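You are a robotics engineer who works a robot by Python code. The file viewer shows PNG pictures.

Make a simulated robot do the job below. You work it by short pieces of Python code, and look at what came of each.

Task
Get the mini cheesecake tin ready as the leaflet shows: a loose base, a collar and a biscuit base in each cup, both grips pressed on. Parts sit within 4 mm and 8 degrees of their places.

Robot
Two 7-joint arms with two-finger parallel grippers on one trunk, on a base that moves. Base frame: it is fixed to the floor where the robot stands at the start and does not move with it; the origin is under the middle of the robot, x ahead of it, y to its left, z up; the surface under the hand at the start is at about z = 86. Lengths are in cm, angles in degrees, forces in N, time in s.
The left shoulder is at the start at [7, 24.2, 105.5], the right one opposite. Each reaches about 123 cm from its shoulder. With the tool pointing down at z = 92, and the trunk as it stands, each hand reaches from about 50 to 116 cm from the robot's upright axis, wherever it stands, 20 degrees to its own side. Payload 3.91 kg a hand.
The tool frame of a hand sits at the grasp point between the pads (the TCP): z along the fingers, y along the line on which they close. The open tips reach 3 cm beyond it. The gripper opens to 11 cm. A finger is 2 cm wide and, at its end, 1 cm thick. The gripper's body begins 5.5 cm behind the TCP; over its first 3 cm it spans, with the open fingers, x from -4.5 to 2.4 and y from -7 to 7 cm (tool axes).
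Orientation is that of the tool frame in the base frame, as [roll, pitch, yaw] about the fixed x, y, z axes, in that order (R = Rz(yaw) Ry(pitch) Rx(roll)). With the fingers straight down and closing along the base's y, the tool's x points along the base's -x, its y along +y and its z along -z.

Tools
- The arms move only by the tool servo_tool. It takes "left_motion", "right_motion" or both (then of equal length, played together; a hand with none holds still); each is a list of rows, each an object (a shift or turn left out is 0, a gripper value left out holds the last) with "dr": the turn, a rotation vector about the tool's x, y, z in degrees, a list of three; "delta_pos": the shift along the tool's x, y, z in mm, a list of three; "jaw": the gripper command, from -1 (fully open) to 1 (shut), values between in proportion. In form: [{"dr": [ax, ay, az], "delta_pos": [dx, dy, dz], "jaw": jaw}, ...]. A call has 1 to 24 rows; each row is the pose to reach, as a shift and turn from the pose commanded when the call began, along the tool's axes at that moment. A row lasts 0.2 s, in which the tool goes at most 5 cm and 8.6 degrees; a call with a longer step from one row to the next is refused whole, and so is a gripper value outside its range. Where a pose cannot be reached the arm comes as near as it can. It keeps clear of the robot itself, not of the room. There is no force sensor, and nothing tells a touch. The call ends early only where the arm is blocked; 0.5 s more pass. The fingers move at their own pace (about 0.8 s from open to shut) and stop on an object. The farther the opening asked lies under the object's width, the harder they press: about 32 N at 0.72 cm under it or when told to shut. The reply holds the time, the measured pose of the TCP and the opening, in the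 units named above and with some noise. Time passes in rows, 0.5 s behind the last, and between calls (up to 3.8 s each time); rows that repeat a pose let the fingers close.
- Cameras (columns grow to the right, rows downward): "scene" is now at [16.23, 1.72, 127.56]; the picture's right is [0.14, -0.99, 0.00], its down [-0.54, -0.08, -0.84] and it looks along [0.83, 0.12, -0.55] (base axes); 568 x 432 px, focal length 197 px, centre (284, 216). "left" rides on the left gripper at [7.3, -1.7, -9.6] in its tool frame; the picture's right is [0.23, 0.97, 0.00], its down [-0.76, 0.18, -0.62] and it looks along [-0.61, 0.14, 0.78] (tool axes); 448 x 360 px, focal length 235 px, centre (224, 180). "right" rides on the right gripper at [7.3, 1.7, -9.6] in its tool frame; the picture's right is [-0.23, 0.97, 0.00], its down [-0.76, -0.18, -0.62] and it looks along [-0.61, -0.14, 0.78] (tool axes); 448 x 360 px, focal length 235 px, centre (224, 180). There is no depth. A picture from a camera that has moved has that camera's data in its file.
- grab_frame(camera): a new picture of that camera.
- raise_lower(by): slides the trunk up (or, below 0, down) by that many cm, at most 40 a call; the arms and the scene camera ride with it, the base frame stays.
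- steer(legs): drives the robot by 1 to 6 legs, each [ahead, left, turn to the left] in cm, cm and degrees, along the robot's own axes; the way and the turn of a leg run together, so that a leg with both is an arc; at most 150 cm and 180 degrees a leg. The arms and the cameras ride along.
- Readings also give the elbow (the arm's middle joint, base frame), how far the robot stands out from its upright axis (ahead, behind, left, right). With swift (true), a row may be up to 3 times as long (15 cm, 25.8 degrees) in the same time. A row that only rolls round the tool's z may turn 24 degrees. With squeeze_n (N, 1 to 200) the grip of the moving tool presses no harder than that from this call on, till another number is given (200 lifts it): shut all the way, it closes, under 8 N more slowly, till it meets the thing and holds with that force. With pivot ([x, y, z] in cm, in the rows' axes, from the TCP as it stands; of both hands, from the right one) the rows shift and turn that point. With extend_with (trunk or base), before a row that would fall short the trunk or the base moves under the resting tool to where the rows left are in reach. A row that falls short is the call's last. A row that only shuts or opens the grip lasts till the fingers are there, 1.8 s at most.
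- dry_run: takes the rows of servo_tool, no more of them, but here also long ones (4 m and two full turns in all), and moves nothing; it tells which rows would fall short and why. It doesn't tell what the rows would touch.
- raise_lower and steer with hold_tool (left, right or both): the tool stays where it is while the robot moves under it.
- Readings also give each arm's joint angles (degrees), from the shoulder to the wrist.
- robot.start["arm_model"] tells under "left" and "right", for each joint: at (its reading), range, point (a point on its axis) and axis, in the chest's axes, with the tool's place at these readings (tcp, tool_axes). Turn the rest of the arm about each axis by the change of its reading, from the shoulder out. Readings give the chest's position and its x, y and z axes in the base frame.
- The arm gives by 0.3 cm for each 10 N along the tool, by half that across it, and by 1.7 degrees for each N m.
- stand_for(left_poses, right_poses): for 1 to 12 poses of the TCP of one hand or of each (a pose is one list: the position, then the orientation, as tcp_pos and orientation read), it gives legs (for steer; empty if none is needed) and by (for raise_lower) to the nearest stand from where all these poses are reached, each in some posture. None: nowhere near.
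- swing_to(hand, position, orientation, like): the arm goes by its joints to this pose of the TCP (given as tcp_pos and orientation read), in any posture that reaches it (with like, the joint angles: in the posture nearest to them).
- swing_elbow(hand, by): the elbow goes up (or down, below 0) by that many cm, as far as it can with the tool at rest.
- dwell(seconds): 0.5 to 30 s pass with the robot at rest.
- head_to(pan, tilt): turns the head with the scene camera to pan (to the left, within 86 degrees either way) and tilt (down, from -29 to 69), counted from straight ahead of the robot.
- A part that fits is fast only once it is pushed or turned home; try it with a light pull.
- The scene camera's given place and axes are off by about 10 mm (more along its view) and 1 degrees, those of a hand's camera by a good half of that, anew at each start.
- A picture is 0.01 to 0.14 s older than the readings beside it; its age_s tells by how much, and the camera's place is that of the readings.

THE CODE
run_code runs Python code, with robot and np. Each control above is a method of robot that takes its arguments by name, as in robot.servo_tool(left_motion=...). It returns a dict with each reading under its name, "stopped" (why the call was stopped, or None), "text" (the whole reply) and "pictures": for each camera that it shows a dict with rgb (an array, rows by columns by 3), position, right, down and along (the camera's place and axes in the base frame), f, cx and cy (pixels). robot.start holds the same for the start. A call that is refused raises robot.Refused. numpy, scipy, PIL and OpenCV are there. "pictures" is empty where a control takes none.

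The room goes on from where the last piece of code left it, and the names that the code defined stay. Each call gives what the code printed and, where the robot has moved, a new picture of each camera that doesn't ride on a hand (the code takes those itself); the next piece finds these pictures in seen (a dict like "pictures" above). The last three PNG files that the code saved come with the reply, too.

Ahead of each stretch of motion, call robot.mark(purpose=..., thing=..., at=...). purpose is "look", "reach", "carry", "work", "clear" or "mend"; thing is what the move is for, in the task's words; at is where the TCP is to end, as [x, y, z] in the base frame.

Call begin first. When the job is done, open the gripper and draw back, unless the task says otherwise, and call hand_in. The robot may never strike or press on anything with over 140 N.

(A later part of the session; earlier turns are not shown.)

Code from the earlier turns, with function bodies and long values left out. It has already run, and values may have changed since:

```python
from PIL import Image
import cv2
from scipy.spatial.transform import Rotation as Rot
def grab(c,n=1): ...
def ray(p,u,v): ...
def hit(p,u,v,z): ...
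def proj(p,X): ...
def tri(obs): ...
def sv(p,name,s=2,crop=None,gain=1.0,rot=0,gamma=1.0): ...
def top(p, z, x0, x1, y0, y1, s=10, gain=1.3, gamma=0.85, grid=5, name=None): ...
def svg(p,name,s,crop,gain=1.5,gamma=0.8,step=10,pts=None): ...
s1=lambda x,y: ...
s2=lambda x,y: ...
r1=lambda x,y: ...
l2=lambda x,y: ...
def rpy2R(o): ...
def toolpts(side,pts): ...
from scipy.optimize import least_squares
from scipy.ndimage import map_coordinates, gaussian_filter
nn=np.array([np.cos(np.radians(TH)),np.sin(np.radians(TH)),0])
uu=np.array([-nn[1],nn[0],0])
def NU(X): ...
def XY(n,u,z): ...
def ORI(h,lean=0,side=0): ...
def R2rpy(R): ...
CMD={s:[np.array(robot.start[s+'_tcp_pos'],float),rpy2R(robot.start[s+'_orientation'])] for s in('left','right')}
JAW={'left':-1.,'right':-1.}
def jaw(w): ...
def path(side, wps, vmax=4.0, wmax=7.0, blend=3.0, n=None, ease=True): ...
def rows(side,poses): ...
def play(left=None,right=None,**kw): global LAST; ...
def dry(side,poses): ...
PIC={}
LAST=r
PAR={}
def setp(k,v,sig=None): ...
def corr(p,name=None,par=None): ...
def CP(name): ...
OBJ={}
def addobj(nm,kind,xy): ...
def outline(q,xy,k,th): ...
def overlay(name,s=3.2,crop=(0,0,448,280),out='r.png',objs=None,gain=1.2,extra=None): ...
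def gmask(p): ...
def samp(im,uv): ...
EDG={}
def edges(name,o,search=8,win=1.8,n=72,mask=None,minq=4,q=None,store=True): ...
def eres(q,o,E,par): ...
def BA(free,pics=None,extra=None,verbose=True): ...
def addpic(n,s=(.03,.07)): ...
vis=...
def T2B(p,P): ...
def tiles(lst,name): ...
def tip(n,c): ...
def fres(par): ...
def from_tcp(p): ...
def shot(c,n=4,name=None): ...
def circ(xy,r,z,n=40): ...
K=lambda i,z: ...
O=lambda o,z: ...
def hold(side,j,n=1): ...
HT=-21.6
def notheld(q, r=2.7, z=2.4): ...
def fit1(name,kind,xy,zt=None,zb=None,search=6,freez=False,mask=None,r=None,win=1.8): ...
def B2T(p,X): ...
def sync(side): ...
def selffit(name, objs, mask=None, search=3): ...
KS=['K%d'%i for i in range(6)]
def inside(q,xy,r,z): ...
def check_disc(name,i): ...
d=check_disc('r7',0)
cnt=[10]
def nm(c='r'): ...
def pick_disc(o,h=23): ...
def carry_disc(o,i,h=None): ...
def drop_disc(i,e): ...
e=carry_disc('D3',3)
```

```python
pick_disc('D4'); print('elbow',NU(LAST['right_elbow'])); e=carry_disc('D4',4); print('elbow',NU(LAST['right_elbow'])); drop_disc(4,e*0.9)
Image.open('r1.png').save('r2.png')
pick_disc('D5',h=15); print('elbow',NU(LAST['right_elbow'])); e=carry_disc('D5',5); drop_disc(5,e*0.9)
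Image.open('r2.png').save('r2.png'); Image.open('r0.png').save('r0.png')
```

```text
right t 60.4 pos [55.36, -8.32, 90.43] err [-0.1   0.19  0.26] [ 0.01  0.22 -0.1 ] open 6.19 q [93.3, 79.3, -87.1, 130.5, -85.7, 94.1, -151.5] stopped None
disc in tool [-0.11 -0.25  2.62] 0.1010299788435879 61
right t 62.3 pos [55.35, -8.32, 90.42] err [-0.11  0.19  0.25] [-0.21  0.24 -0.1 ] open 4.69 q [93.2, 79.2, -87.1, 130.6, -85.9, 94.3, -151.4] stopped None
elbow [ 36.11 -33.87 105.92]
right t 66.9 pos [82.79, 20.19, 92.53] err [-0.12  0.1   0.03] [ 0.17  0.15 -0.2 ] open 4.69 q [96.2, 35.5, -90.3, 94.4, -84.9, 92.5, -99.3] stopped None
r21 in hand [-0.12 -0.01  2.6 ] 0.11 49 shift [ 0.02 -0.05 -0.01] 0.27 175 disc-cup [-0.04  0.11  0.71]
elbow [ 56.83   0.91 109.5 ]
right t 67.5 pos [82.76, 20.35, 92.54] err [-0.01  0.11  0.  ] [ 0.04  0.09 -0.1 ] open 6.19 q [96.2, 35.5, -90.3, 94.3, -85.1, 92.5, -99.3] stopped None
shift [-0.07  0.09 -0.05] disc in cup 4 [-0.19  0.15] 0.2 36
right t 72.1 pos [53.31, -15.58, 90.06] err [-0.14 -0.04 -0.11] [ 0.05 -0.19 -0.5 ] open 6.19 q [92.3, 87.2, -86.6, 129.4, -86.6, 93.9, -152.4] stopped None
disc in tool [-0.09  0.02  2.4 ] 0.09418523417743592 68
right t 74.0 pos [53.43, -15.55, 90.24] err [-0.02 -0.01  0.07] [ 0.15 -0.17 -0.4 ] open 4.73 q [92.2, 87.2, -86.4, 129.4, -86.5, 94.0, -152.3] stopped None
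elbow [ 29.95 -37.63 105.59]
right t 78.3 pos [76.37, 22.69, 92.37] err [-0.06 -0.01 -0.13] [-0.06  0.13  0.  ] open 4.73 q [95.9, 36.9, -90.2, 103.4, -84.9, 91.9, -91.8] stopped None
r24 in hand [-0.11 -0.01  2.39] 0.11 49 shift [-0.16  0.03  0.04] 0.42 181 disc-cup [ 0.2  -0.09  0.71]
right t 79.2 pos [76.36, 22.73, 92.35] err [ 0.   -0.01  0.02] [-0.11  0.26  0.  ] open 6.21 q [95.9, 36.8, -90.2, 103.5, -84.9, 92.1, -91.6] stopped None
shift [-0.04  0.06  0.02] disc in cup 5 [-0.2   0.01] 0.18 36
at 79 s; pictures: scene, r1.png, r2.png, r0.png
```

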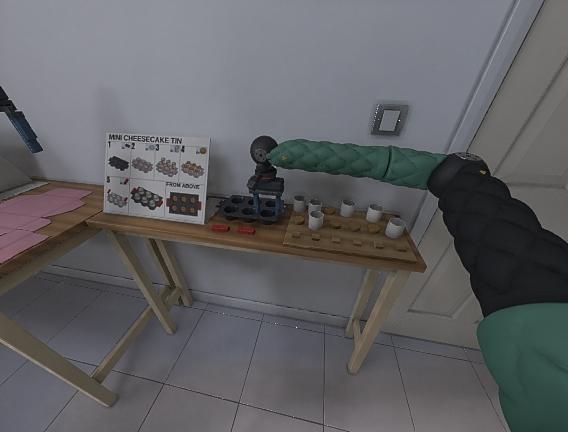

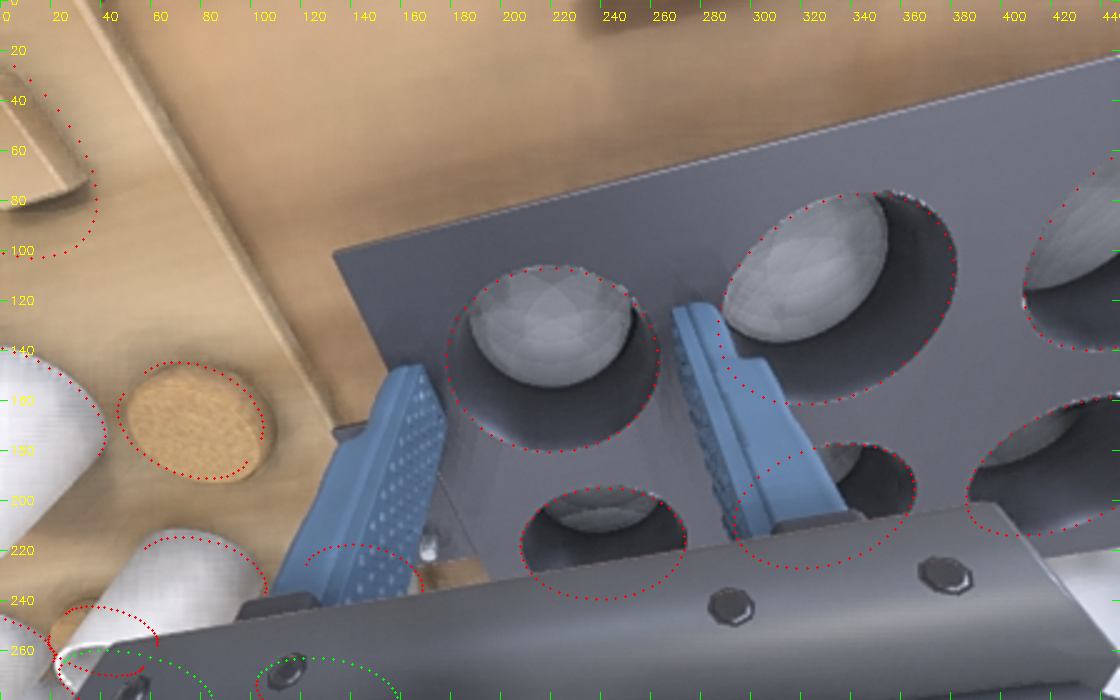

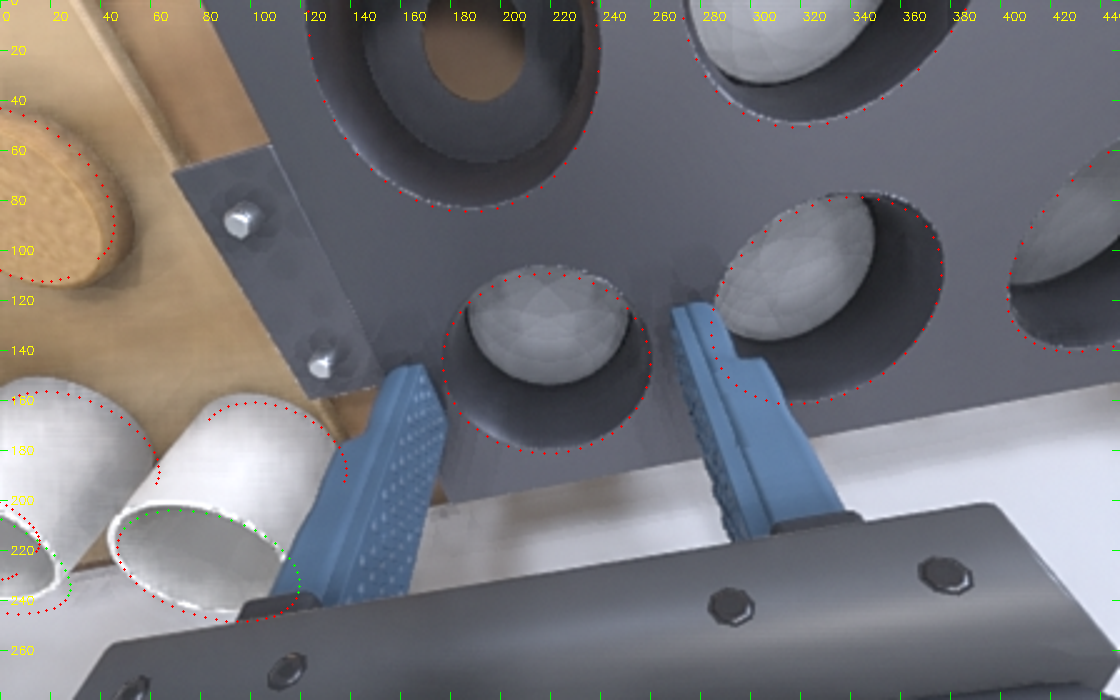

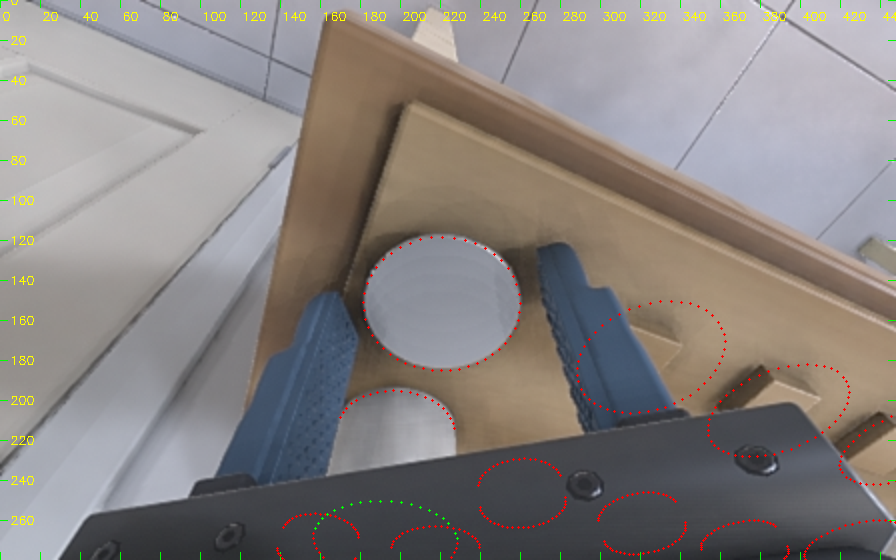

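```python
vis.update({'r11':['D1','D2','B1','C0'],'r14':['D2','D3','B2'],'r17':['D3','D4','B3','C1'],'r20':['D4','D5','C1'],'r23':['D5','C1'],
 'r7':KS,'r13':KS,'r16':KS+['C2'],'r19':KS+['B0'],'r22':KS+['C2','B0'],'r25':KS+['B0','C2','C0']})
vis['r0']=vis['r0']+['C2','C3']; vis['s3']=vis['s3']+['C4']; vis['r2']=vis['r2']+['C3']; vis['s0']=vis['s0']+['C2','C4']
PAR['kB']=np.array([1.95,87.95,86.7]); PAR['C2']=PAR['C2']+[-.25,-.1]; PAR['C3']=PAR['C3']+[-.25,-.1]
for n in vis:
    if n[0]=='r' and n not in('r0','r1','r2'): addpic(n,(.07,.15))
import time; t0=time.time()
for n in vis:
    if n[0]=='r' and n not in('r3','r5') or n[0]=='s':
        for o in vis[n]:
            EDG.pop((n,o),None); edges(n,o,search=4 if n[0]=='r' and n!='r0' else 1,win=1.8 if n[0]!='s' else 1.2)
free=['cam_left','cam_right','cam_scene','kD','kB','kC','kK','pad']+sorted({o for n in vis for o in vis[n]})+['pic_'+n for n in vis]
BA(free,extra=fres,verbose=True); print(time.time()-t0)
overlay('r22',s=2.5,gain=1.3); overlay('r2',out='r0.png',s=2.5); overlay('r25',out='r1.png',s=2.5)
for o in OBJ: print(o,NU(PAR[o]),end='; ')
```

```text
cam_left [ 0.14  0.13 -0.44 -0.43 -0.42 -0.15] +- [0.15 0.18 0.18 0.22 0.21 0.14]
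cam_right [ 0.12 -0.08 -0.5  -0.43  0.06  0.48] +- [0.02 0.04 0.09 0.07 0.06 0.06]
cam_scene [ 1.02 -0.56  0.2   0.07 -0.46 -0.78] +- [0.16 0.18 0.13 0.15 0.13 0.09]
kD [ 2.4  87.73 87.67] +- [0.   0.08 0.08]
kB [ 1.92 87.92 86.61] +- [0.01 0.09 0.09]
kC [ 2.39 91.56 86.61] +- [0.01 0.08 0.08]
kK [ 2.72 89.2  88.7 ] +- [0.   0.08 1.5 ]
pad [0.95 0.03 3.03] +- [0.01 0.02 0.05]
B0 [72.64 11.95] +- [0.05 0.04]
B1 [67.91 -0.03] +- [0.05 0.04]
B2 [65.63 -5.92] +- [0.06 0.04]
B3 [ 63.29 -11.92] +- [0.06 0.04]
B4 [77.13 -1.72] +- [0.07 0.06]
B5 [ 67.37 -21.49] +- [0.07 0.07]
C0 [69.06  6.96] +- [0.04 0.03]
C1 [ 60.24 -17.33] +- [0.05 0.04]
C2 [81.26  9.37] +- [0.05 0.04]
C3 [77.16  4.56] +- [0.06 0.05]
C4 [74.72 -7.5 ] +- [0.06 0.04]
C5 [ 69.66 -15.73] +- [0.06 0.05]
D0 [65.04 14.9 ] +- [0.05 0.03]
D1 [63.06  8.64] +- [0.04 0.03]
D2 [59.79  3.21] +- [0.05 0.03]
D3 [57.99 -2.97] +- [0.05 0.03]
D4 [55.51 -8.48] +- [0.05 0.03]
D5 [ 53.5  -15.53] +- [0.05 0.04]
K0 [88.05 33.16] +- [0.05 0.04]
K1 [81.57 35.75] +- [0.05 0.04]
K2 [85.48 26.68] +- [0.04 0.03]
K3 [79.   29.24] +- [0.04 0.03]
K4 [82.92 20.18] +- [0.04 0.03]
K5 [76.43 22.75] +- [0.04 0.03]
pic_r0 [ 0.03 -0.04 -0.05 -0.03  0.07  0.03] +- [0.05 0.05 0.05 0.06 0.06 0.05]
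pic_r1 [-0.03 -0.04  0.03  0.01 -0.02  0.01] +- [0.04 0.04 0.03 0.07 0.07 0.06]
pic_r2 [ 0.01  0.01  0.06 -0.   -0.02  0.02] +- [0.04 0.04 0.04 0.07 0.07 0.06]
pic_l0 [ 0.01  0.01 -0.   -0.01 -0.    0.  ] +- [0.07 0.07 0.07 0.07 0.07 0.07]
pic_l1 [ 0.   -0.   -0.02  0.   -0.01 -0.01] +- [0.07 0.07 0.07 0.07 0.07 0.07]
pic_s0 [ 0.03 -0.01  0.02  0.01  0.02 -0.03] +- [0.07 0.07 0.07 0.07 0.07 0.07]
pic_s3 [-0.02  0.   -0.02 -0.01 -0.02  0.02] +- [0.07 0.07 0.07 0.07 0.07 0.07]
pic_r3 [ 0.02  0.04  0.02  0.01  0.03 -0.06] +- [0.04 0.04 0.03 0.11 0.11 0.09]
pic_r5 [ 0.08 -0.08  0.   -0.02 -0.02  0.06] +- [0.04 0.04 0.04 0.1  0.1  0.08]
pic_r11 [-0.   -0.09 -0.03  0.09 -0.03 -0.  ] +- [0.04 0.04 0.03 0.11 0.11 0.1 ]
pic_r14 [-0.02 -0.05 -0.04  0.07 -0.05 -0.08] +- [0.04 0.04 0.03 0.12 0.12 0.12]
pic_r17 [-0.    0.   -0.05  0.03 -0.04 -0.15] +- [0.04 0.04 0.03 0.12 0.1  0.1 ]
pic_r20 [ 0.04 -0.05 -0.    0.04 -0.05 -0.05] +- [0.04 0.04 0.03 0.11 0.11 0.1 ]
pic_r23 [ 0.    0.1   0.01 -0.08 -0.   -0.  ] +- [0.05 0.04 0.04 0.12 0.13 0.14]
pic_r7 [-0.08 -0.07  0.05 -0.17 -0.03  0.14] +- [0.04 0.04 0.03 0.11 0.09 0.07]
pic_r13 [0.04 0.01 0.04 0.03 0.08 0.01] +- [0.04 0.04 0.03 0.11 0.1  0.07]
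pic_r16 [-0.05  0.04 -0.02 -0.2   0.04 -0.04] +- [0.03 0.03 0.03 0.1  0.08 0.06]
pic_r19 [-0.01  0.    0.08  0.08  0.02 -0.12] +- [0.04 0.04 0.03 0.11 0.09 0.07]
pic_r22 [ 0.01  0.11 -0.03  0.02  0.09 -0.03] +- [0.03 0.03 0.03 0.1  0.08 0.06]
pic_r25 [ 0.03  0.05 -0.04  0.12 -0.03 -0.06] +- [0.04 0.04 0.03 0.11 0.08 0.06]
l0 324 mad 0.15; l1 325 mad 0.14; r0 896 mad 0.21; r1 410 mad 0.19; r11 205 mad 0.15; r13 198 mad 0.2; r14 191 mad 0.14; r16 281 mad 0.29; r17 210 mad 0.14; r19 228 mad 0.28; r2 439 mad 0.21; r20 172 mad 0.13; r22 257 mad 0.2; r23 92 mad 0.1; r25 273 mad 0.28; r3 187 mad 0.14; r5 260 mad 0.23; r7 224 mad 0.24; s0 1057 mad 0.19; s3 1005 mad 0.14; 
83.63432908058167
D0 [54.59 38.37]; D1 [55.12 31.82]; D2 [54.14 25.56]; D3 [54.81 19.16]; D4 [54.6  13.12]; D5 [55.41  5.83]; B0 [62.74 38.51]; B1 [62.89 25.63]; B2 [63.   19.31]; B3 [63.11 12.88]; B4 [72.07 27.55]; B5 [70.5   5.56]; C0 [61.31 32.54]; C1 [62.32  6.72]; C2 [71.69 39.38]; C3 [69.72 33.37]; C4 [72.02 21.29]; C5 [70.44 11.76]; K0 [68.99 63.97]; K1 [62.01 63.92]; K2 [69.06 57.  ]; K3 [62.09 56.93]; K4 [69.15 50.01]; K5 [62.17 49.94];
at 79 s; pictures: r.png, r0.png, r1.png
```

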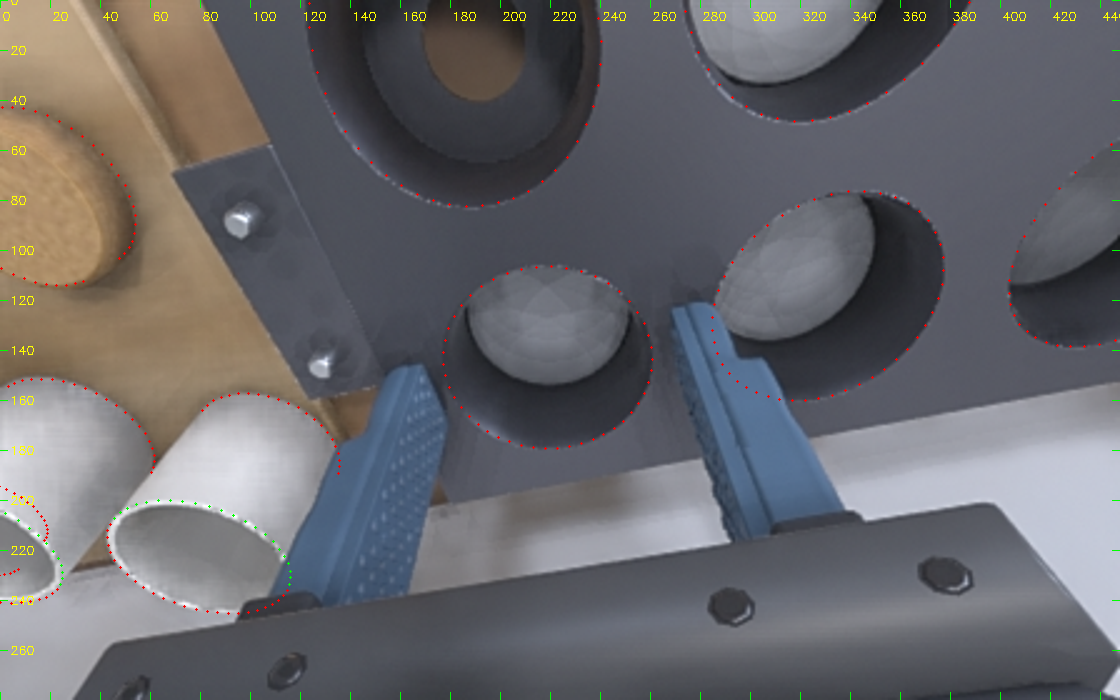

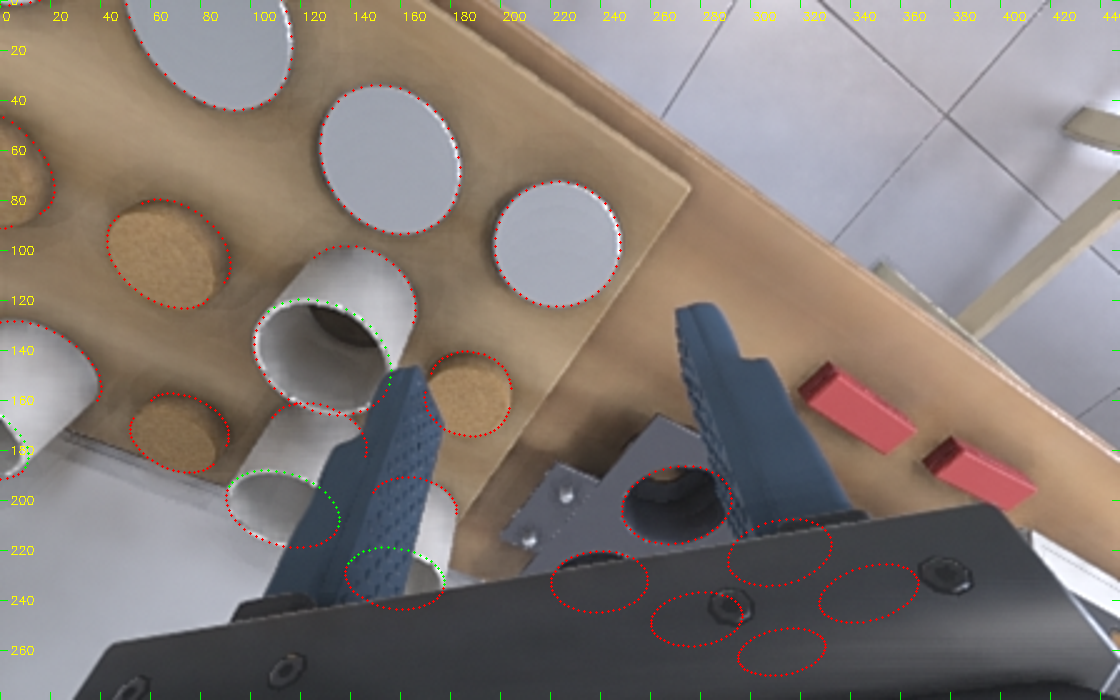

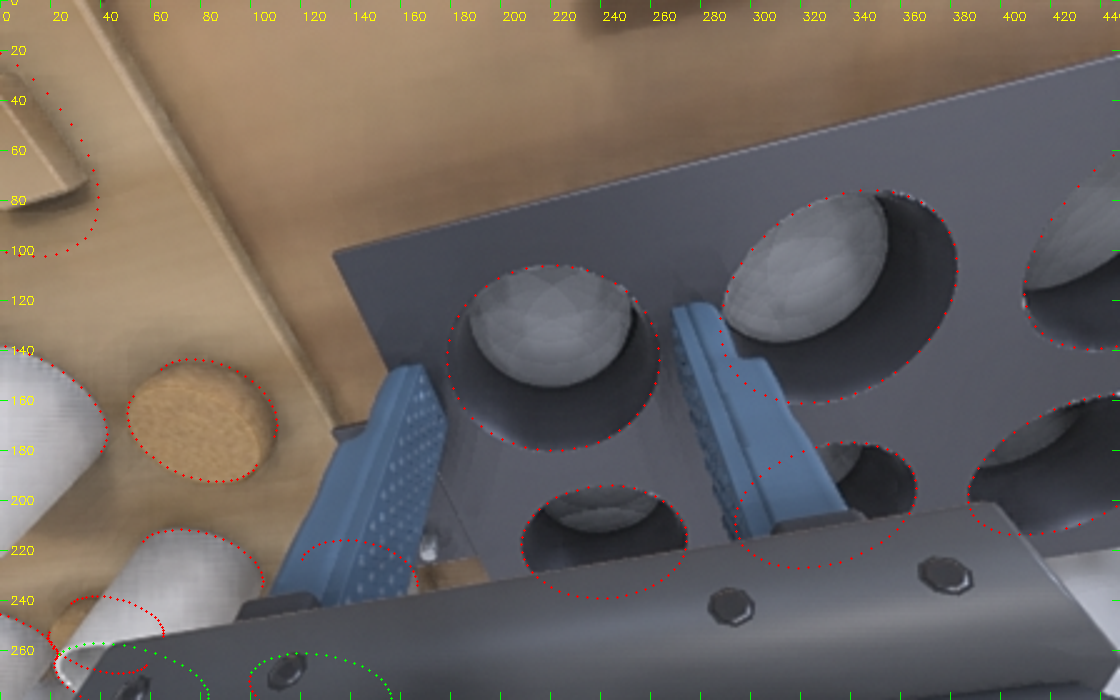

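```python
CMD['right'][0]=PIC['r25']['tcp']-selffit('r25',KS)[0]+0; 
p=PIC['r25']; d=CP('r25')['position']-corr(p)['position']; CMD['right'][0]=p['tcp']+d
HC=PAR['kC'][1]-PAR['kC'][2]; HELD={}
def pick_collar(o,h=None,lean=0,op=5.9):
    h=HT if h is None else h; R=ORI(h,lean)
    g=O(o,PAR['kC'][1]-0.75)-R@[0,0,2.3]   # pad point 0.7 cm up from the tips meets the collar 0.75 under its rim
    here=CMD['right'][0]; Rh=CMD['right'][1]
    robot.mark(purpose='reach',thing='collar',at=g.tolist())
    up=here.copy(); up[2]=98.2
    r=play(right=path('right',[(up,Rh,None),(np.r_[g[:2],98.5],R,jaw(op)),(g,R,None)],vmax=4,blend=2.3))
    n=nm(); p=shot('right',name=n); X,m,k=fit1(n,'kC',PAR[o],PAR['kC'][1],freez=True,search=4); t=B2T(p,X-[0,0,.75]); print(n,'collar in tool',t,round(m,2),k,'elbow',NU(r['right_elbow']))
    overlay(n,out='r0.png',s=2,objs=[o])
    assert r['stopped'] is None and m<.5 and abs(t[0])<.35 and abs(t[1])<.4 and 1.9<t[2]<2.7
    r=play(right=hold('right',1.0),squeeze_n=8)
    assert 4.3<r['right_opening']<5.0
    t[1]=0; HELD.update(t=t,lean=lean)
def notcyl(q,c,r,z0,z1):
    hull=cv2.convexHull(proj(q,np.r_[circ(c,r,z0),circ(c,r,z1)]).astype(np.float32))
    return lambda X,f,th:np.array([cv2.pointPolygonTest(hull,(float(a),float(b)),False)<0 for a,b in proj(q,X)])
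FULL=[]
def cupmask(q,extra=()):
    ms=[notcyl(q,PAR['K%d'%j],2.65,89.2,91.5) for j in FULL]+list(extra)
    return lambda X,f,th:np.all([m(X,f,th) for m in ms]+[np.ones(len(X),bool)],axis=0)
def carry_collar(i):
    R=ORI(HT,HELD['lean']); off=R@HELD['t']+[0,0,.75]     # TCP -> centre of top rim
    at=lambda zb:K(i,zb+HC)-off
    robot.mark(purpose='carry',thing='collar',at=at(86.5).tolist())
    here=CMD['right'][0]+[0,0,7.0]
    r=play(right=path('right',[(here,CMD['right'][1],None),(at(94.0),R,None),(at(89.8),R,None)],vmax=4,blend=2.0))
    n=nm(); p=shot('right',name=n); c=T2B(p,HELD['t'])+[0,0,.75]; X,m,k=fit1(n,'kC',c,c[2],freez=True,search=3); q=CP(n)
    d,m2,k2=selffit(n,KS,cupmask(q,[notcyl(q,X,2.55,X[2]-HC,X[2])])); e=X-[0,0,HC]-(K(i,PAR['kK'][1])+d)
    print(n,'in hand',B2T(p,X-[0,0,.75]),round(m,2),k,'shift',d,round(m2,2),k2,'collar foot-cup',e,'dead reck',CMD['right'][0]-(p['tcp']-d))
    overlay(n,s=2.5,gain=1.2,objs=KS,extra=proj(q,np.r_[circ(X,2.39,X[2]),circ(X,2.39,X[2]-HC)]))
    assert r['stopped'] is None and m<.5 and np.linalg.norm(e[:2])<.6
    CMD['right'][0]=p['tcp']-d
    return e
pick_collar('C0'); e=carry_collar(0)
```

```text
right t 81.7 pos [68.92, 6.98, 93.18] err [-0.14  0.02  0.07] [-0.09  0.04  0.  ] open 5.97 q [97.6, 55.4, -90.2, 116.1, -83.8, 93.4, -97.5] stopped None
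r26 collar in tool [-0.2   0.04  2.41] 0.12 56 elbow [ 50.9  -16.83 109.37]
right t 82.8 pos [68.93, 6.93, 93.09] err [-0.13 -0.03 -0.02] [-0.34  0.24  0.  ] open 4.7 q [97.6, 55.2, -90.2, 116.0, -83.8, 93.6, -97.4] stopped None
right t 85.9 pos [87.82, 33.15, 96.46] err [-0.04 -0.09  0.05] [-0.19  0.07  0.  ] open 4.7 q [98.3, 20.9, -90.3, 80.4, -83.2, 93.6, -98.6] stopped None
r27 in hand [-0.15 -0.    2.35] 0.16 47 shift [ 0.07 -0.1   0.15] 0.33 262 collar foot-cup [-0.16  0.03  0.56] dead reck [ 0.11 -0.02  0.1 ]
at 86 s; pictures: scene, r0.png, r.png
```

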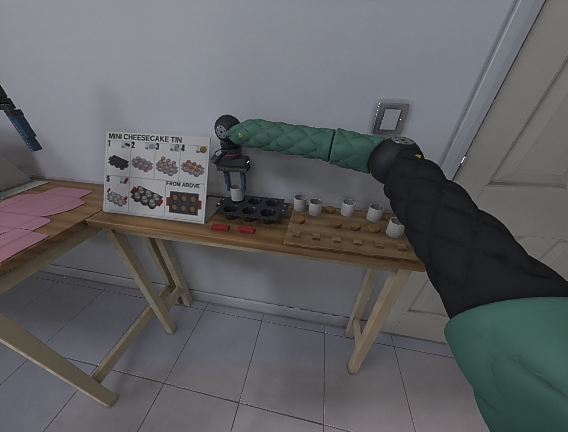

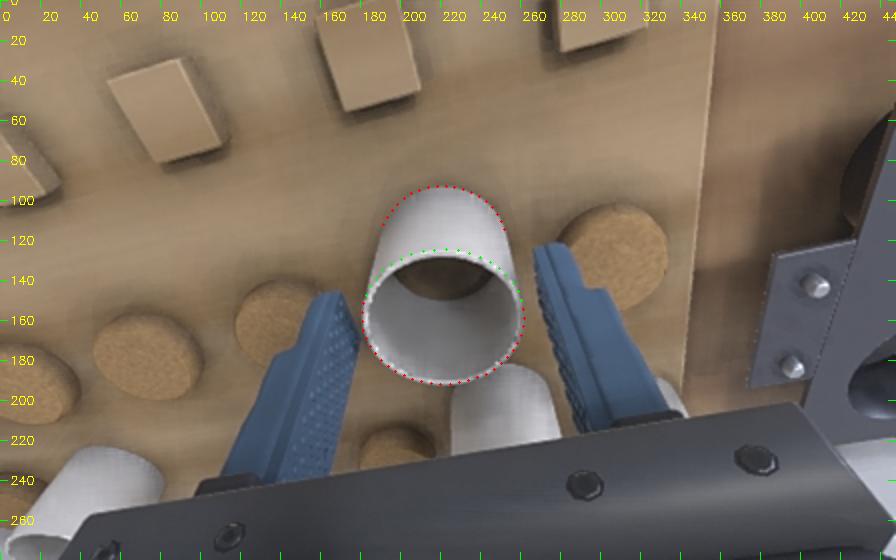

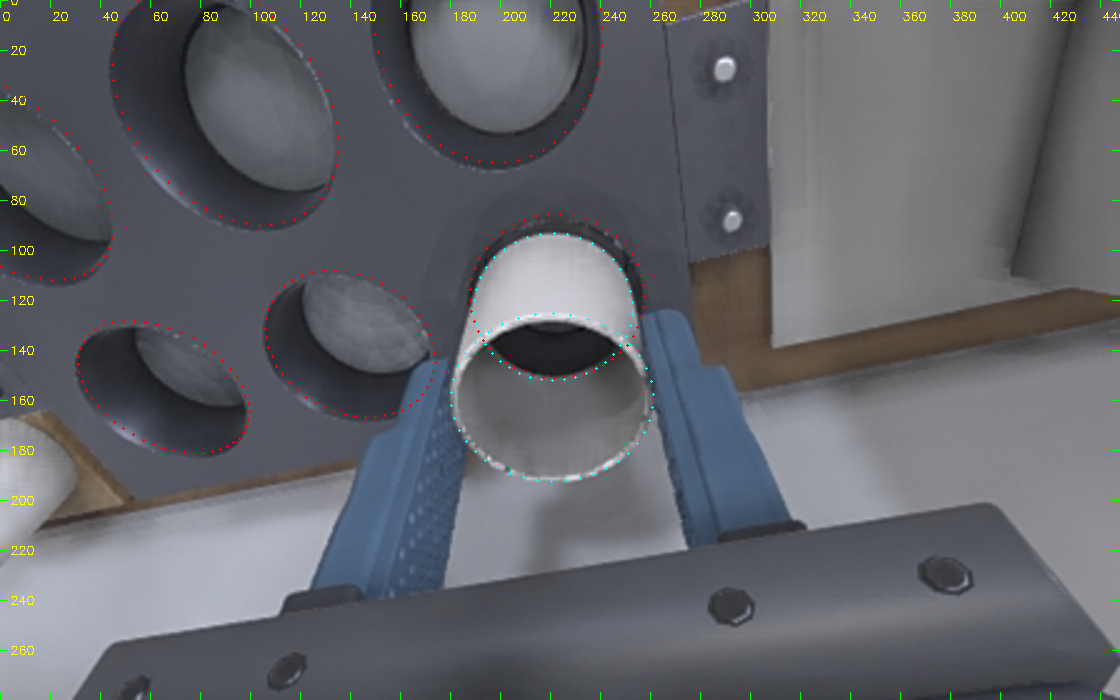

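```python
def seat_collar(i,e):
    p0,R=CMD['right']; a=p0-np.r_[e[:2],0]; dz=e[2]+(PAR['kK'][1]-86.27)-0.15
    ps=[(a-[0,0,dz*f],R,1.0) for f in(.1,.4,.72,.93,1,1)]
    r=play(right=ps)
    robot.mark(purpose='clear',thing='collar',at=ps[-1][0].tolist())
    r=play(right=hold('right',jaw(5.7)))
    n=nm(); p=shot('right',name=n); q=CP(n); FULL.append(i)
    d,m2,k2=selffit(n,KS,cupmask(q))
    X,m,k=fit1(n,'kC',K(i,0)+d,86.27+HC+d[2],zb=86.27+HC+d[2],freez=True,search=3)
    print(n,'shift',d,round(m2,2),k2,'collar top - cup',X-K(i,0)-d,round(m,2),k)
    overlay(n,s=2.5,gain=1.2,objs=KS,out='r1.png',extra=proj(q,circ(X,2.39,X[2])))
    return X-d
COL={}
COL[0]=seat_collar(0,e)
```

```text
right t 87.3 pos [88.08, 33.24, 93.0] err [0.17 0.02 0.03] [-0.19  0.07 -0.1 ] open 4.7 q [96.5, 21.0, -91.1, 80.7, -84.7, 91.8, -98.6] stopped None
right t 87.8 pos [88.07, 33.27, 93.04] err [0.16 0.05 0.07] [-0.19  0.07 -0.1 ] open 5.7 q [96.5, 21.0, -91.1, 80.7, -84.6, 91.9, -98.6] stopped None
r28 shift [0.13 0.03 0.05] 0.29 207 collar top - cup [ 0.1   0.08 91.21] 0.16 44
at 88 s; pictures: scene, r1.png
```

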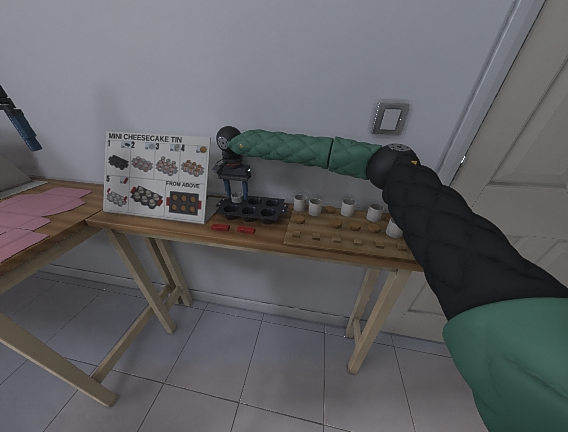

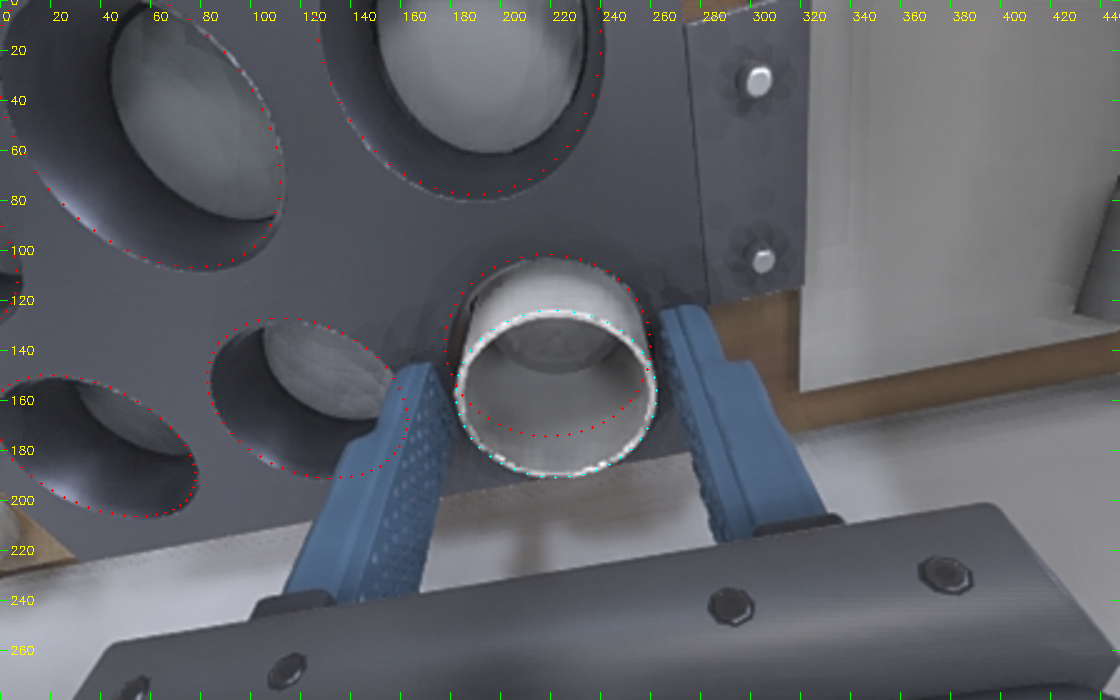

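```python
BOX=np.array([[x,y,z] for x in(-4.5,2.4) for y in(-6.1,6.1) for z in(-5.5,-11.5)])
def clear(p,R):
    P=np.array([NU(p+R@b) for b in BOX]); w=NU(p+R@[0,0,-19])
    return dict(wall=round(76.2-max(P[:,0].max(),w[0]+4.7),2),leaf=round(71.3-max(P[:,1].max(),w[1]+4.7),2))
for o,h in(('C3',HT+20),('C2',HT),('C4',HT),('C5',HT)):
    R=ORI(h,15); print(o,clear(O(o,90.8)-R@[0,0,2.3],R))
R=ORI(HT,15); print(clear(K(1,90.5)-R@[0,0,2.3],R))
pick_collar('C3',HT+20,15,op=5.8); e=carry_collar(1)
```

```text
C3 {'wall': np.float64(2.16), 'leaf': np.float64(31.4)}
C2 {'wall': np.float64(2.12), 'leaf': np.float64(25.79)}
C4 {'wall': np.float64(1.79), 'leaf': np.float64(43.89)}
C5 {'wall': np.float64(3.37), 'leaf': np.float64(53.41)}
{'wall': np.float64(11.8), 'leaf': np.float64(1.26)}
right t 91.6 pos [76.74, 4.51, 93.33] err [ 0.18 -0.07  0.3 ] [0.2  0.29 0.05] open 5.7 q [98.3, 55.6, -92.0, 112.1, -96.7, 84.6, -121.5] stopped None
r29 collar in tool [ 0.01 -0.    2.78] 0.21 60 elbow [ 50.52 -17.35 109.7 ]
Traceback (most recent call last):
  File "code32", line 9, in <module>
    pick_collar('C3',HT+20,15,op=5.8); e=carry_collar(1)
    ~~~~~~~~~~~^^^^^^^^^^^^^^^^^^^^^^
  File "code30", line 14, in pick_collar
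    assert r['stopped'] is None and m<.5 and abs(t[0])<.35 and abs(t[1])<.4 and 1.9<t[2]<2.7
           ^^^^^^^^^^^^^^^^^^^^^^^^^^^^^^^^^^^^^^^^^^^^^^^^^^^^^^^^^^^^^^^^^^^^^^^^^^^^^^^^^
AssertionError
at 92 s; pictures: scene, r0.png
```

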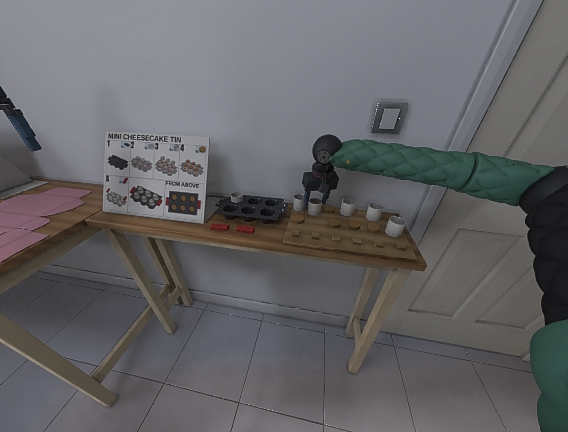

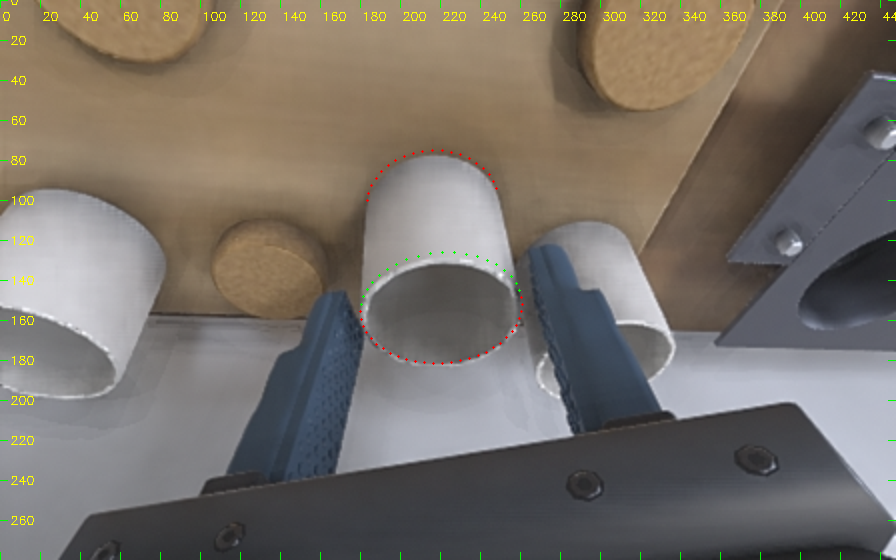

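```python
def finish_collar(t,lean):
    p0,R=CMD['right']; ps=[]
    if abs(t[2]-2.3)>.3 or abs(t[0])>.3:
        mv=R@np.array([t[0],0,t[2]-2.35]); p0=p0+mv; t=np.array([0,0,2.35]); ps=[(p0,R,JAW['right'])]*2
    r=play(right=ps+[(p0,R,1.0)],squeeze_n=8)
    assert 4.3<r['right_opening']<5.0
    t=np.array(t); t[1]=0; HELD.update(t=t,lean=lean)
def pick_collar(o,h=None,lean=0,op=5.9):
    h=HT if h is None else h; R=ORI(h,lean)
    g=O(o,PAR['kC'][1]-0.75)-R@[0,0,2.2]
    here=CMD['right'][0]; Rh=CMD['right'][1]
    robot.mark(purpose='reach',thing='collar',at=g.tolist())
    up=here.copy(); up[2]=98.2
    r=play(right=path('right',[(up,Rh,None),(np.r_[g[:2],98.5],R,jaw(op)),(g,R,None)],vmax=4,blend=2.3))
    n=nm(); p=shot('right',name=n); X,m,k=fit1(n,'kC',PAR[o],PAR['kC'][1],freez=True,search=4); t=B2T(p,X-[0,0,.75]); print(n,'collar in tool',t,round(m,2),k,'elbow',NU(r['right_elbow']))
    overlay(n,out='r0.png',s=2,objs=[o])
    assert r['stopped'] is None and m<.5 and abs(t[0])<.5 and abs(t[1])<.4 and 1.7<t[2]<2.9
    finish_collar(t,lean)
finish_collar(np.array([0.01,0,2.78]),15); e=carry_collar(1)
```

```text
right t 93.2 pos [76.57, 4.6, 92.85] err [-0.09  0.03  0.23] [-0.19  0.11 -0.15] open 4.74 q [98.0, 55.6, -92.1, 112.3, -97.3, 84.4, -121.3] stopped None
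right t 96.4 pos [81.11, 36.14, 96.32] err [0.11 0.16 0.05] [-0.29 -0.21  0.05] open 4.74 q [100.1, 22.1, -91.8, 95.8, -96.2, 92.1, -85.2] stopped None
r30 in hand [ 0.   -0.01  2.01] 0.14 53 shift [0.03 0.02 0.03] 0.18 220 collar foot-cup [-0.    0.15  0.95] dead reck [-0.08 -0.14 -0.02]
at 96 s; pictures: scene, r.png
```

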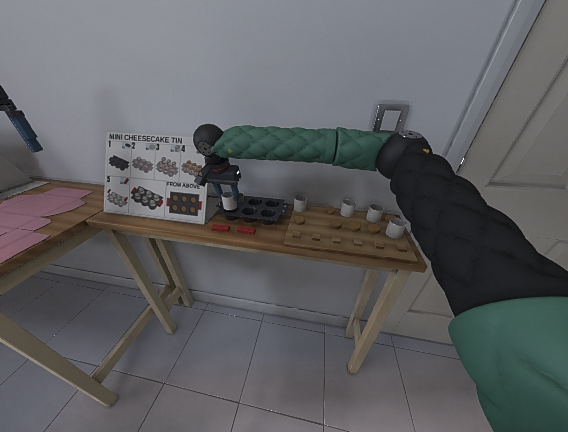

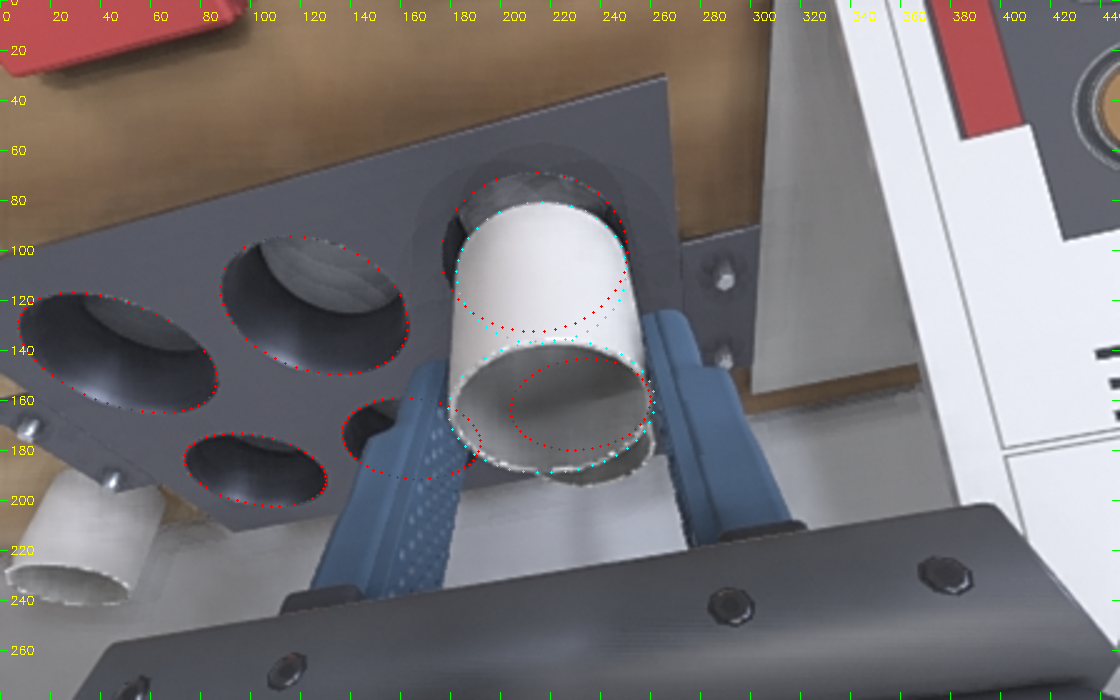

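```python
def findedge(p,uv,nr,win=1.8,sign=0,minq=4):
    ss=np.arange(-win,win+.01,.1); U=uv[:,None]+ss[None,:,None]*nr[:,None]
    D=samp(p['sm'],U+.5*nr[:,None])-samp(p['sm'],U-.5*nr[:,None])
    g=np.linalg.norm(D,axis=-1) if sign==0 else np.clip(sign*D.mean(-1)*1.7,0,None)
    i=g.argmax(1); v=(i>0)&(i<len(ss)-1)&(g.max(1)>minq)
    w=np.clip(g-.8*g.max(1)[:,None],0,None); s=(w*ss).sum(1)/(w.sum(1)+1e-9)
    return uv+s[:,None]*nr,v
def ridge(p,uv,nr,win=2.5):
    ss=np.arange(-win,win+.01,.1); U=uv[:,None]+ss[None,:,None]*nr[:,None]
    g=samp(p['sm'],U).mean(-1)-.5*(samp(p['sm'],U+2*nr[:,None]).mean(-1)+samp(p['sm'],U-2*nr[:,None]).mean(-1))
    i=g.argmax(1); v=(i>0)&(i<len(ss)-1)&(g.max(1)>5)
    w=np.clip(g-.7*g.max(1)[:,None],0,None); s=(w*ss).sum(1)/(w.sum(1)+1e-9)
    return uv+s[:,None]*nr,v
RIM=[2.29]
def fitcol(name,X0,foot=True,show=None,freer=False,tilt=True):
    # X0: centre of top rim. bright rim ridge + near foot edge
    p=PIC[name]; q=CP(name)
    if 'sm' not in p: p['sm']=gaussian_filter(np.asarray(p['rgb'],float),(.6,.6,0)); p['mask']=gmask(p)
    fm=cv2.erode(p['mask'],np.ones((7,7),np.uint8))
    th=np.linspace(0,2*np.pi,90,endpoint=False); dd=np.c_[np.cos(th),np.sin(th),0*th]; tt=np.c_[-np.sin(th),np.cos(th),0*th]
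    def pts(x,r,h): return x[:3]+(r*dd-[0,0,h])@Rot.from_rotvec([x[3],x[4],0],degrees=True).as_matrix().T
    x=np.r_[X0,0,0,RIM[0]]
    for it in range(4):
        ob=[]
        for kind,r,h in(('rim',x[5],0),('foot',2.39,HC))[:1+foot]:
            X=pts(x,r,h); uv=proj(q,X); t=proj(q,X+.02*tt)-uv; t/=np.linalg.norm(t,axis=1)[:,None]; nr=np.c_[t[:,1],-t[:,0]]
            v=fm[np.clip(uv[:,1].astype(int),0,359),np.clip(uv[:,0].astype(int),0,447)]==0
            v&=(uv[:,0]>2)&(uv[:,0]<446)&(uv[:,1]>2)&(uv[:,1]<358)
            if kind=='rim': e,w=ridge(p,uv,nr,3.5 if it==0 else 1.5)
            else:
                e,w=findedge(p,uv,nr,3 if it==0 else 1.5); dv=q['position']-X; v&=(dv[:,:2]*dd[:,:2]).sum(1)>0.05*np.linalg.norm(dv[:,:2],axis=1)
            ob.append((kind,h,v&w,e,nr))
        def f(x):
            R=[((proj(q,pts(x,x[5] if kind=='rim' else 2.39,h))-e)*nr).sum(1)[v] for kind,h,v,e,nr in ob]
            return np.concatenate(R+[x[3:5]*(.15 if tilt else 30),[(x[5]-RIM[0])*(1 if freer else 300)]])
        s=least_squares(f,x,loss='soft_l1',f_scale=.3); x=s.x
    ft=x[:3]+Rot.from_rotvec([x[3],x[4],0],degrees=True).as_matrix()@[0,0,-HC]
    if show: svg(q,show,5,(140,50,300,210),gain=1.2,pts=[(a,b,(255,0,0)) for a,b in proj(q,np.r_[pts(x,x[5],0),pts(x,2.39,HC)][::2])])
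    return x,ft,float(np.median(abs(s.fun))),len(s.fun)
for n,X0 in(('r26',O('C0',91.56)),('r29',O('C3',91.56)+[.2,0,0]),('r27',T2B(PIC['r27'],[-.15,0,1.6])),('r30',T2B(PIC['r30'],[0,0,2.01])+[0,0,.75])):
    for fr in(True,False):
        x,ft,m,k=fitcol(n,X0,freer=fr,show='r.png'); print(n,x,'foot',ft,round(m,2),k,'tool',B2T(PIC[n],x[:3]-[0,0,.75]))
print(K(1,89.2))
```

```text
r26 [69.08  6.96 91.55  0.08 -0.76  2.29] foot [69.14  6.96 86.6 ] 0.15 126 tool [-0.15  0.04  2.38]
r26 [69.07  6.96 91.56  0.04 -0.81  2.29] foot [69.14  6.96 86.61] 0.15 126 tool [-0.14  0.04  2.37]
r29 [77.21  4.54 91.7   0.01 -0.86  2.28] foot [77.28  4.54 86.75] 0.18 116 tool [0.15 0.04 2.42]
r29 [77.24  4.54 91.68  0.05 -0.67  2.29] foot [77.29  4.54 86.73] 0.19 117 tool [0.13 0.03 2.44]
r27 [87.78 33.17 95.12 -0.57 -1.37  2.23] foot [87.9  33.12 90.18] 0.17 110 tool [0.04 0.01 2.09]
r27 [87.88 33.09 94.94  0.07 -0.61  2.29] foot [87.94 33.1  89.99] 0.17 109 tool [-0.08 -0.02  2.27]
r30 [81.43 36.03 95.24 -1.03 -1.68  2.23] foot [81.57 35.95 90.29] 0.19 112 tool [0.16 0.02 1.86]
r30 [81.54 35.95 95.12 -0.38 -0.8   2.29] foot [81.61 35.92 90.17] 0.23 111 tool [ 0.06 -0.01  2.01]
[81.57 35.75 89.2 ]
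at 96 s; pictures: r.png
```

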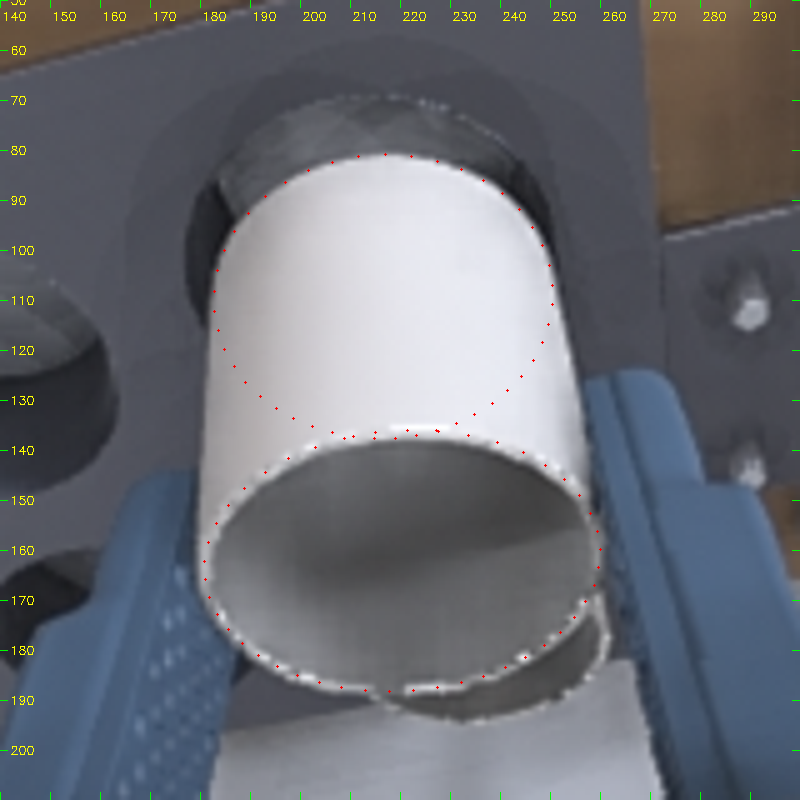

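```python
COL[1]=seat_collar(1,e-[0,0,.12])
def pick_collar(o,h=None,lean=0,op=5.9):
    h=HT if h is None else h; R=ORI(h,lean)
    g=O(o,PAR['kC'][1]-0.75)-R@[0,0,2.3]
    here=CMD['right'][0]; Rh=CMD['right'][1]
    robot.mark(purpose='reach',thing='collar',at=g.tolist())
    up=here.copy(); up[2]=98.2
    r=play(right=path('right',[(up,Rh,None),(np.r_[g[:2],98.5],R,jaw(op)),(g,R,None)],vmax=4,blend=2.3))
    n=nm(); p=shot('right',name=n); x,ft,m,k=fitcol(n,O(o,PAR['kC'][1])); t=B2T(p,(x[:3]+ft+[0,0,HC])/2-[0,0,.75]); print(n,'collar in tool',t,x,round(m,2),k,'elbow',NU(r['right_elbow']))
    overlay(n,out='r0.png',s=2,objs=[o])
    assert r['stopped'] is None and m<.4 and abs(t[0])<.5 and abs(t[1])<.4 and 1.7<t[2]<2.9
    finish_collar(t,lean)
def carry_collar(i):
    R=ORI(HT,HELD['lean']); off=R@HELD['t']+[0,0,.75]
    at=lambda zb:K(i,zb+HC)-off
    robot.mark(purpose='carry',thing='collar',at=at(86.5).tolist())
    here=CMD['right'][0]+[0,0,7.0]
    r=play(right=path('right',[(here,CMD['right'][1],None),(at(94.0),R,None),(at(89.8),R,None)],vmax=4,blend=2.0))
    n=nm(); p=shot('right',name=n); c=T2B(p,HELD['t'])+[0,0,.75]; x,ft,m,k=fitcol(n,c); X=(x[:3]+ft+[0,0,HC])/2; q=CP(n)
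    d,m2,k2=selffit(n,KS,cupmask(q,[notcyl(q,X,2.55,X[2]-HC,X[2])])); e=X-[0,0,HC]-(K(i,PAR['kK'][1])+d)
    print(n,'in hand',B2T(p,X-[0,0,.75]),'tilt',x[3:5],round(m,2),k,'shift',d,round(m2,2),k2,'collar foot-cup',e,'dead reck',CMD['right'][0]-(p['tcp']-d))
    overlay(n,s=2.5,gain=1.2,objs=KS,extra=proj(q,np.r_[circ(X,2.39,X[2]),circ(X,2.39,X[2]-HC)]))
    assert r['stopped'] is None and m<.5 and np.linalg.norm(e[:2])<.5 and abs(x[3:5]).max()<3 and m2<.5
    CMD['right'][0]=p['tcp']-d
    return e
pick_collar('C2',HT,15); e=carry_collar(2)
```

```text
right t 97.8 pos [81.06, 35.93, 92.76] err [-0.02 -0.03  0.08] [-0.29 -0.21  0.05] open 4.74 q [98.1, 22.4, -93.1, 96.7, -98.2, 90.4, -84.3] stopped None
right t 98.4 pos [81.02, 35.94, 92.78] err [-0.06 -0.02  0.1 ] [-0.02  0.22  0.07] open 5.73 q [98.1, 22.3, -93.0, 96.3, -97.8, 90.6, -84.6] stopped None
r31 shift [0.01 0.02 0.  ] 0.15 186 collar top - cup [ 0.25 -0.24 90.99] 0.2 58
right t 101.3 pos [80.62, 9.37, 93.17] err [-0.09 -0.22  0.14] [ 0.13  0.06 -0.27] open 6.11 q [98.9, 47.2, -93.7, 106.0, -98.5, 88.3, -99.3] stopped None
r32 collar in tool [-0.03  0.15  2.37] [81.23  9.29 91.64 -0.25 -0.86  2.29] 0.19 116 elbow [ 53.94  -9.93 110.79]
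right t 102.8 pos [80.61, 9.5, 93.34] err [-0.1  -0.09  0.31] [-0.22 -0.02 -0.25] open 4.76 q [98.9, 47.1, -93.7, 106.1, -98.7, 88.5, -99.1] stopped None
right t 105.9 pos [84.75, 26.93, 96.39] err [-0.13  0.01  0.11] [-0.18  0.07 -0.25] open 4.75 q [100.1, 29.2, -92.4, 95.0, -96.5, 91.0, -92.7] stopped None
r33 in hand [-0.04 -0.01  2.45] tilt [-0.16 -0.65] 0.19 106 shift [0.02 0.11 0.06] 0.33 202 collar foot-cup [-0.14 -0.13  0.57] dead reck [ 0.15  0.1  -0.05]
at 106 s; pictures: scene, r1.png, r0.png, r.png
```

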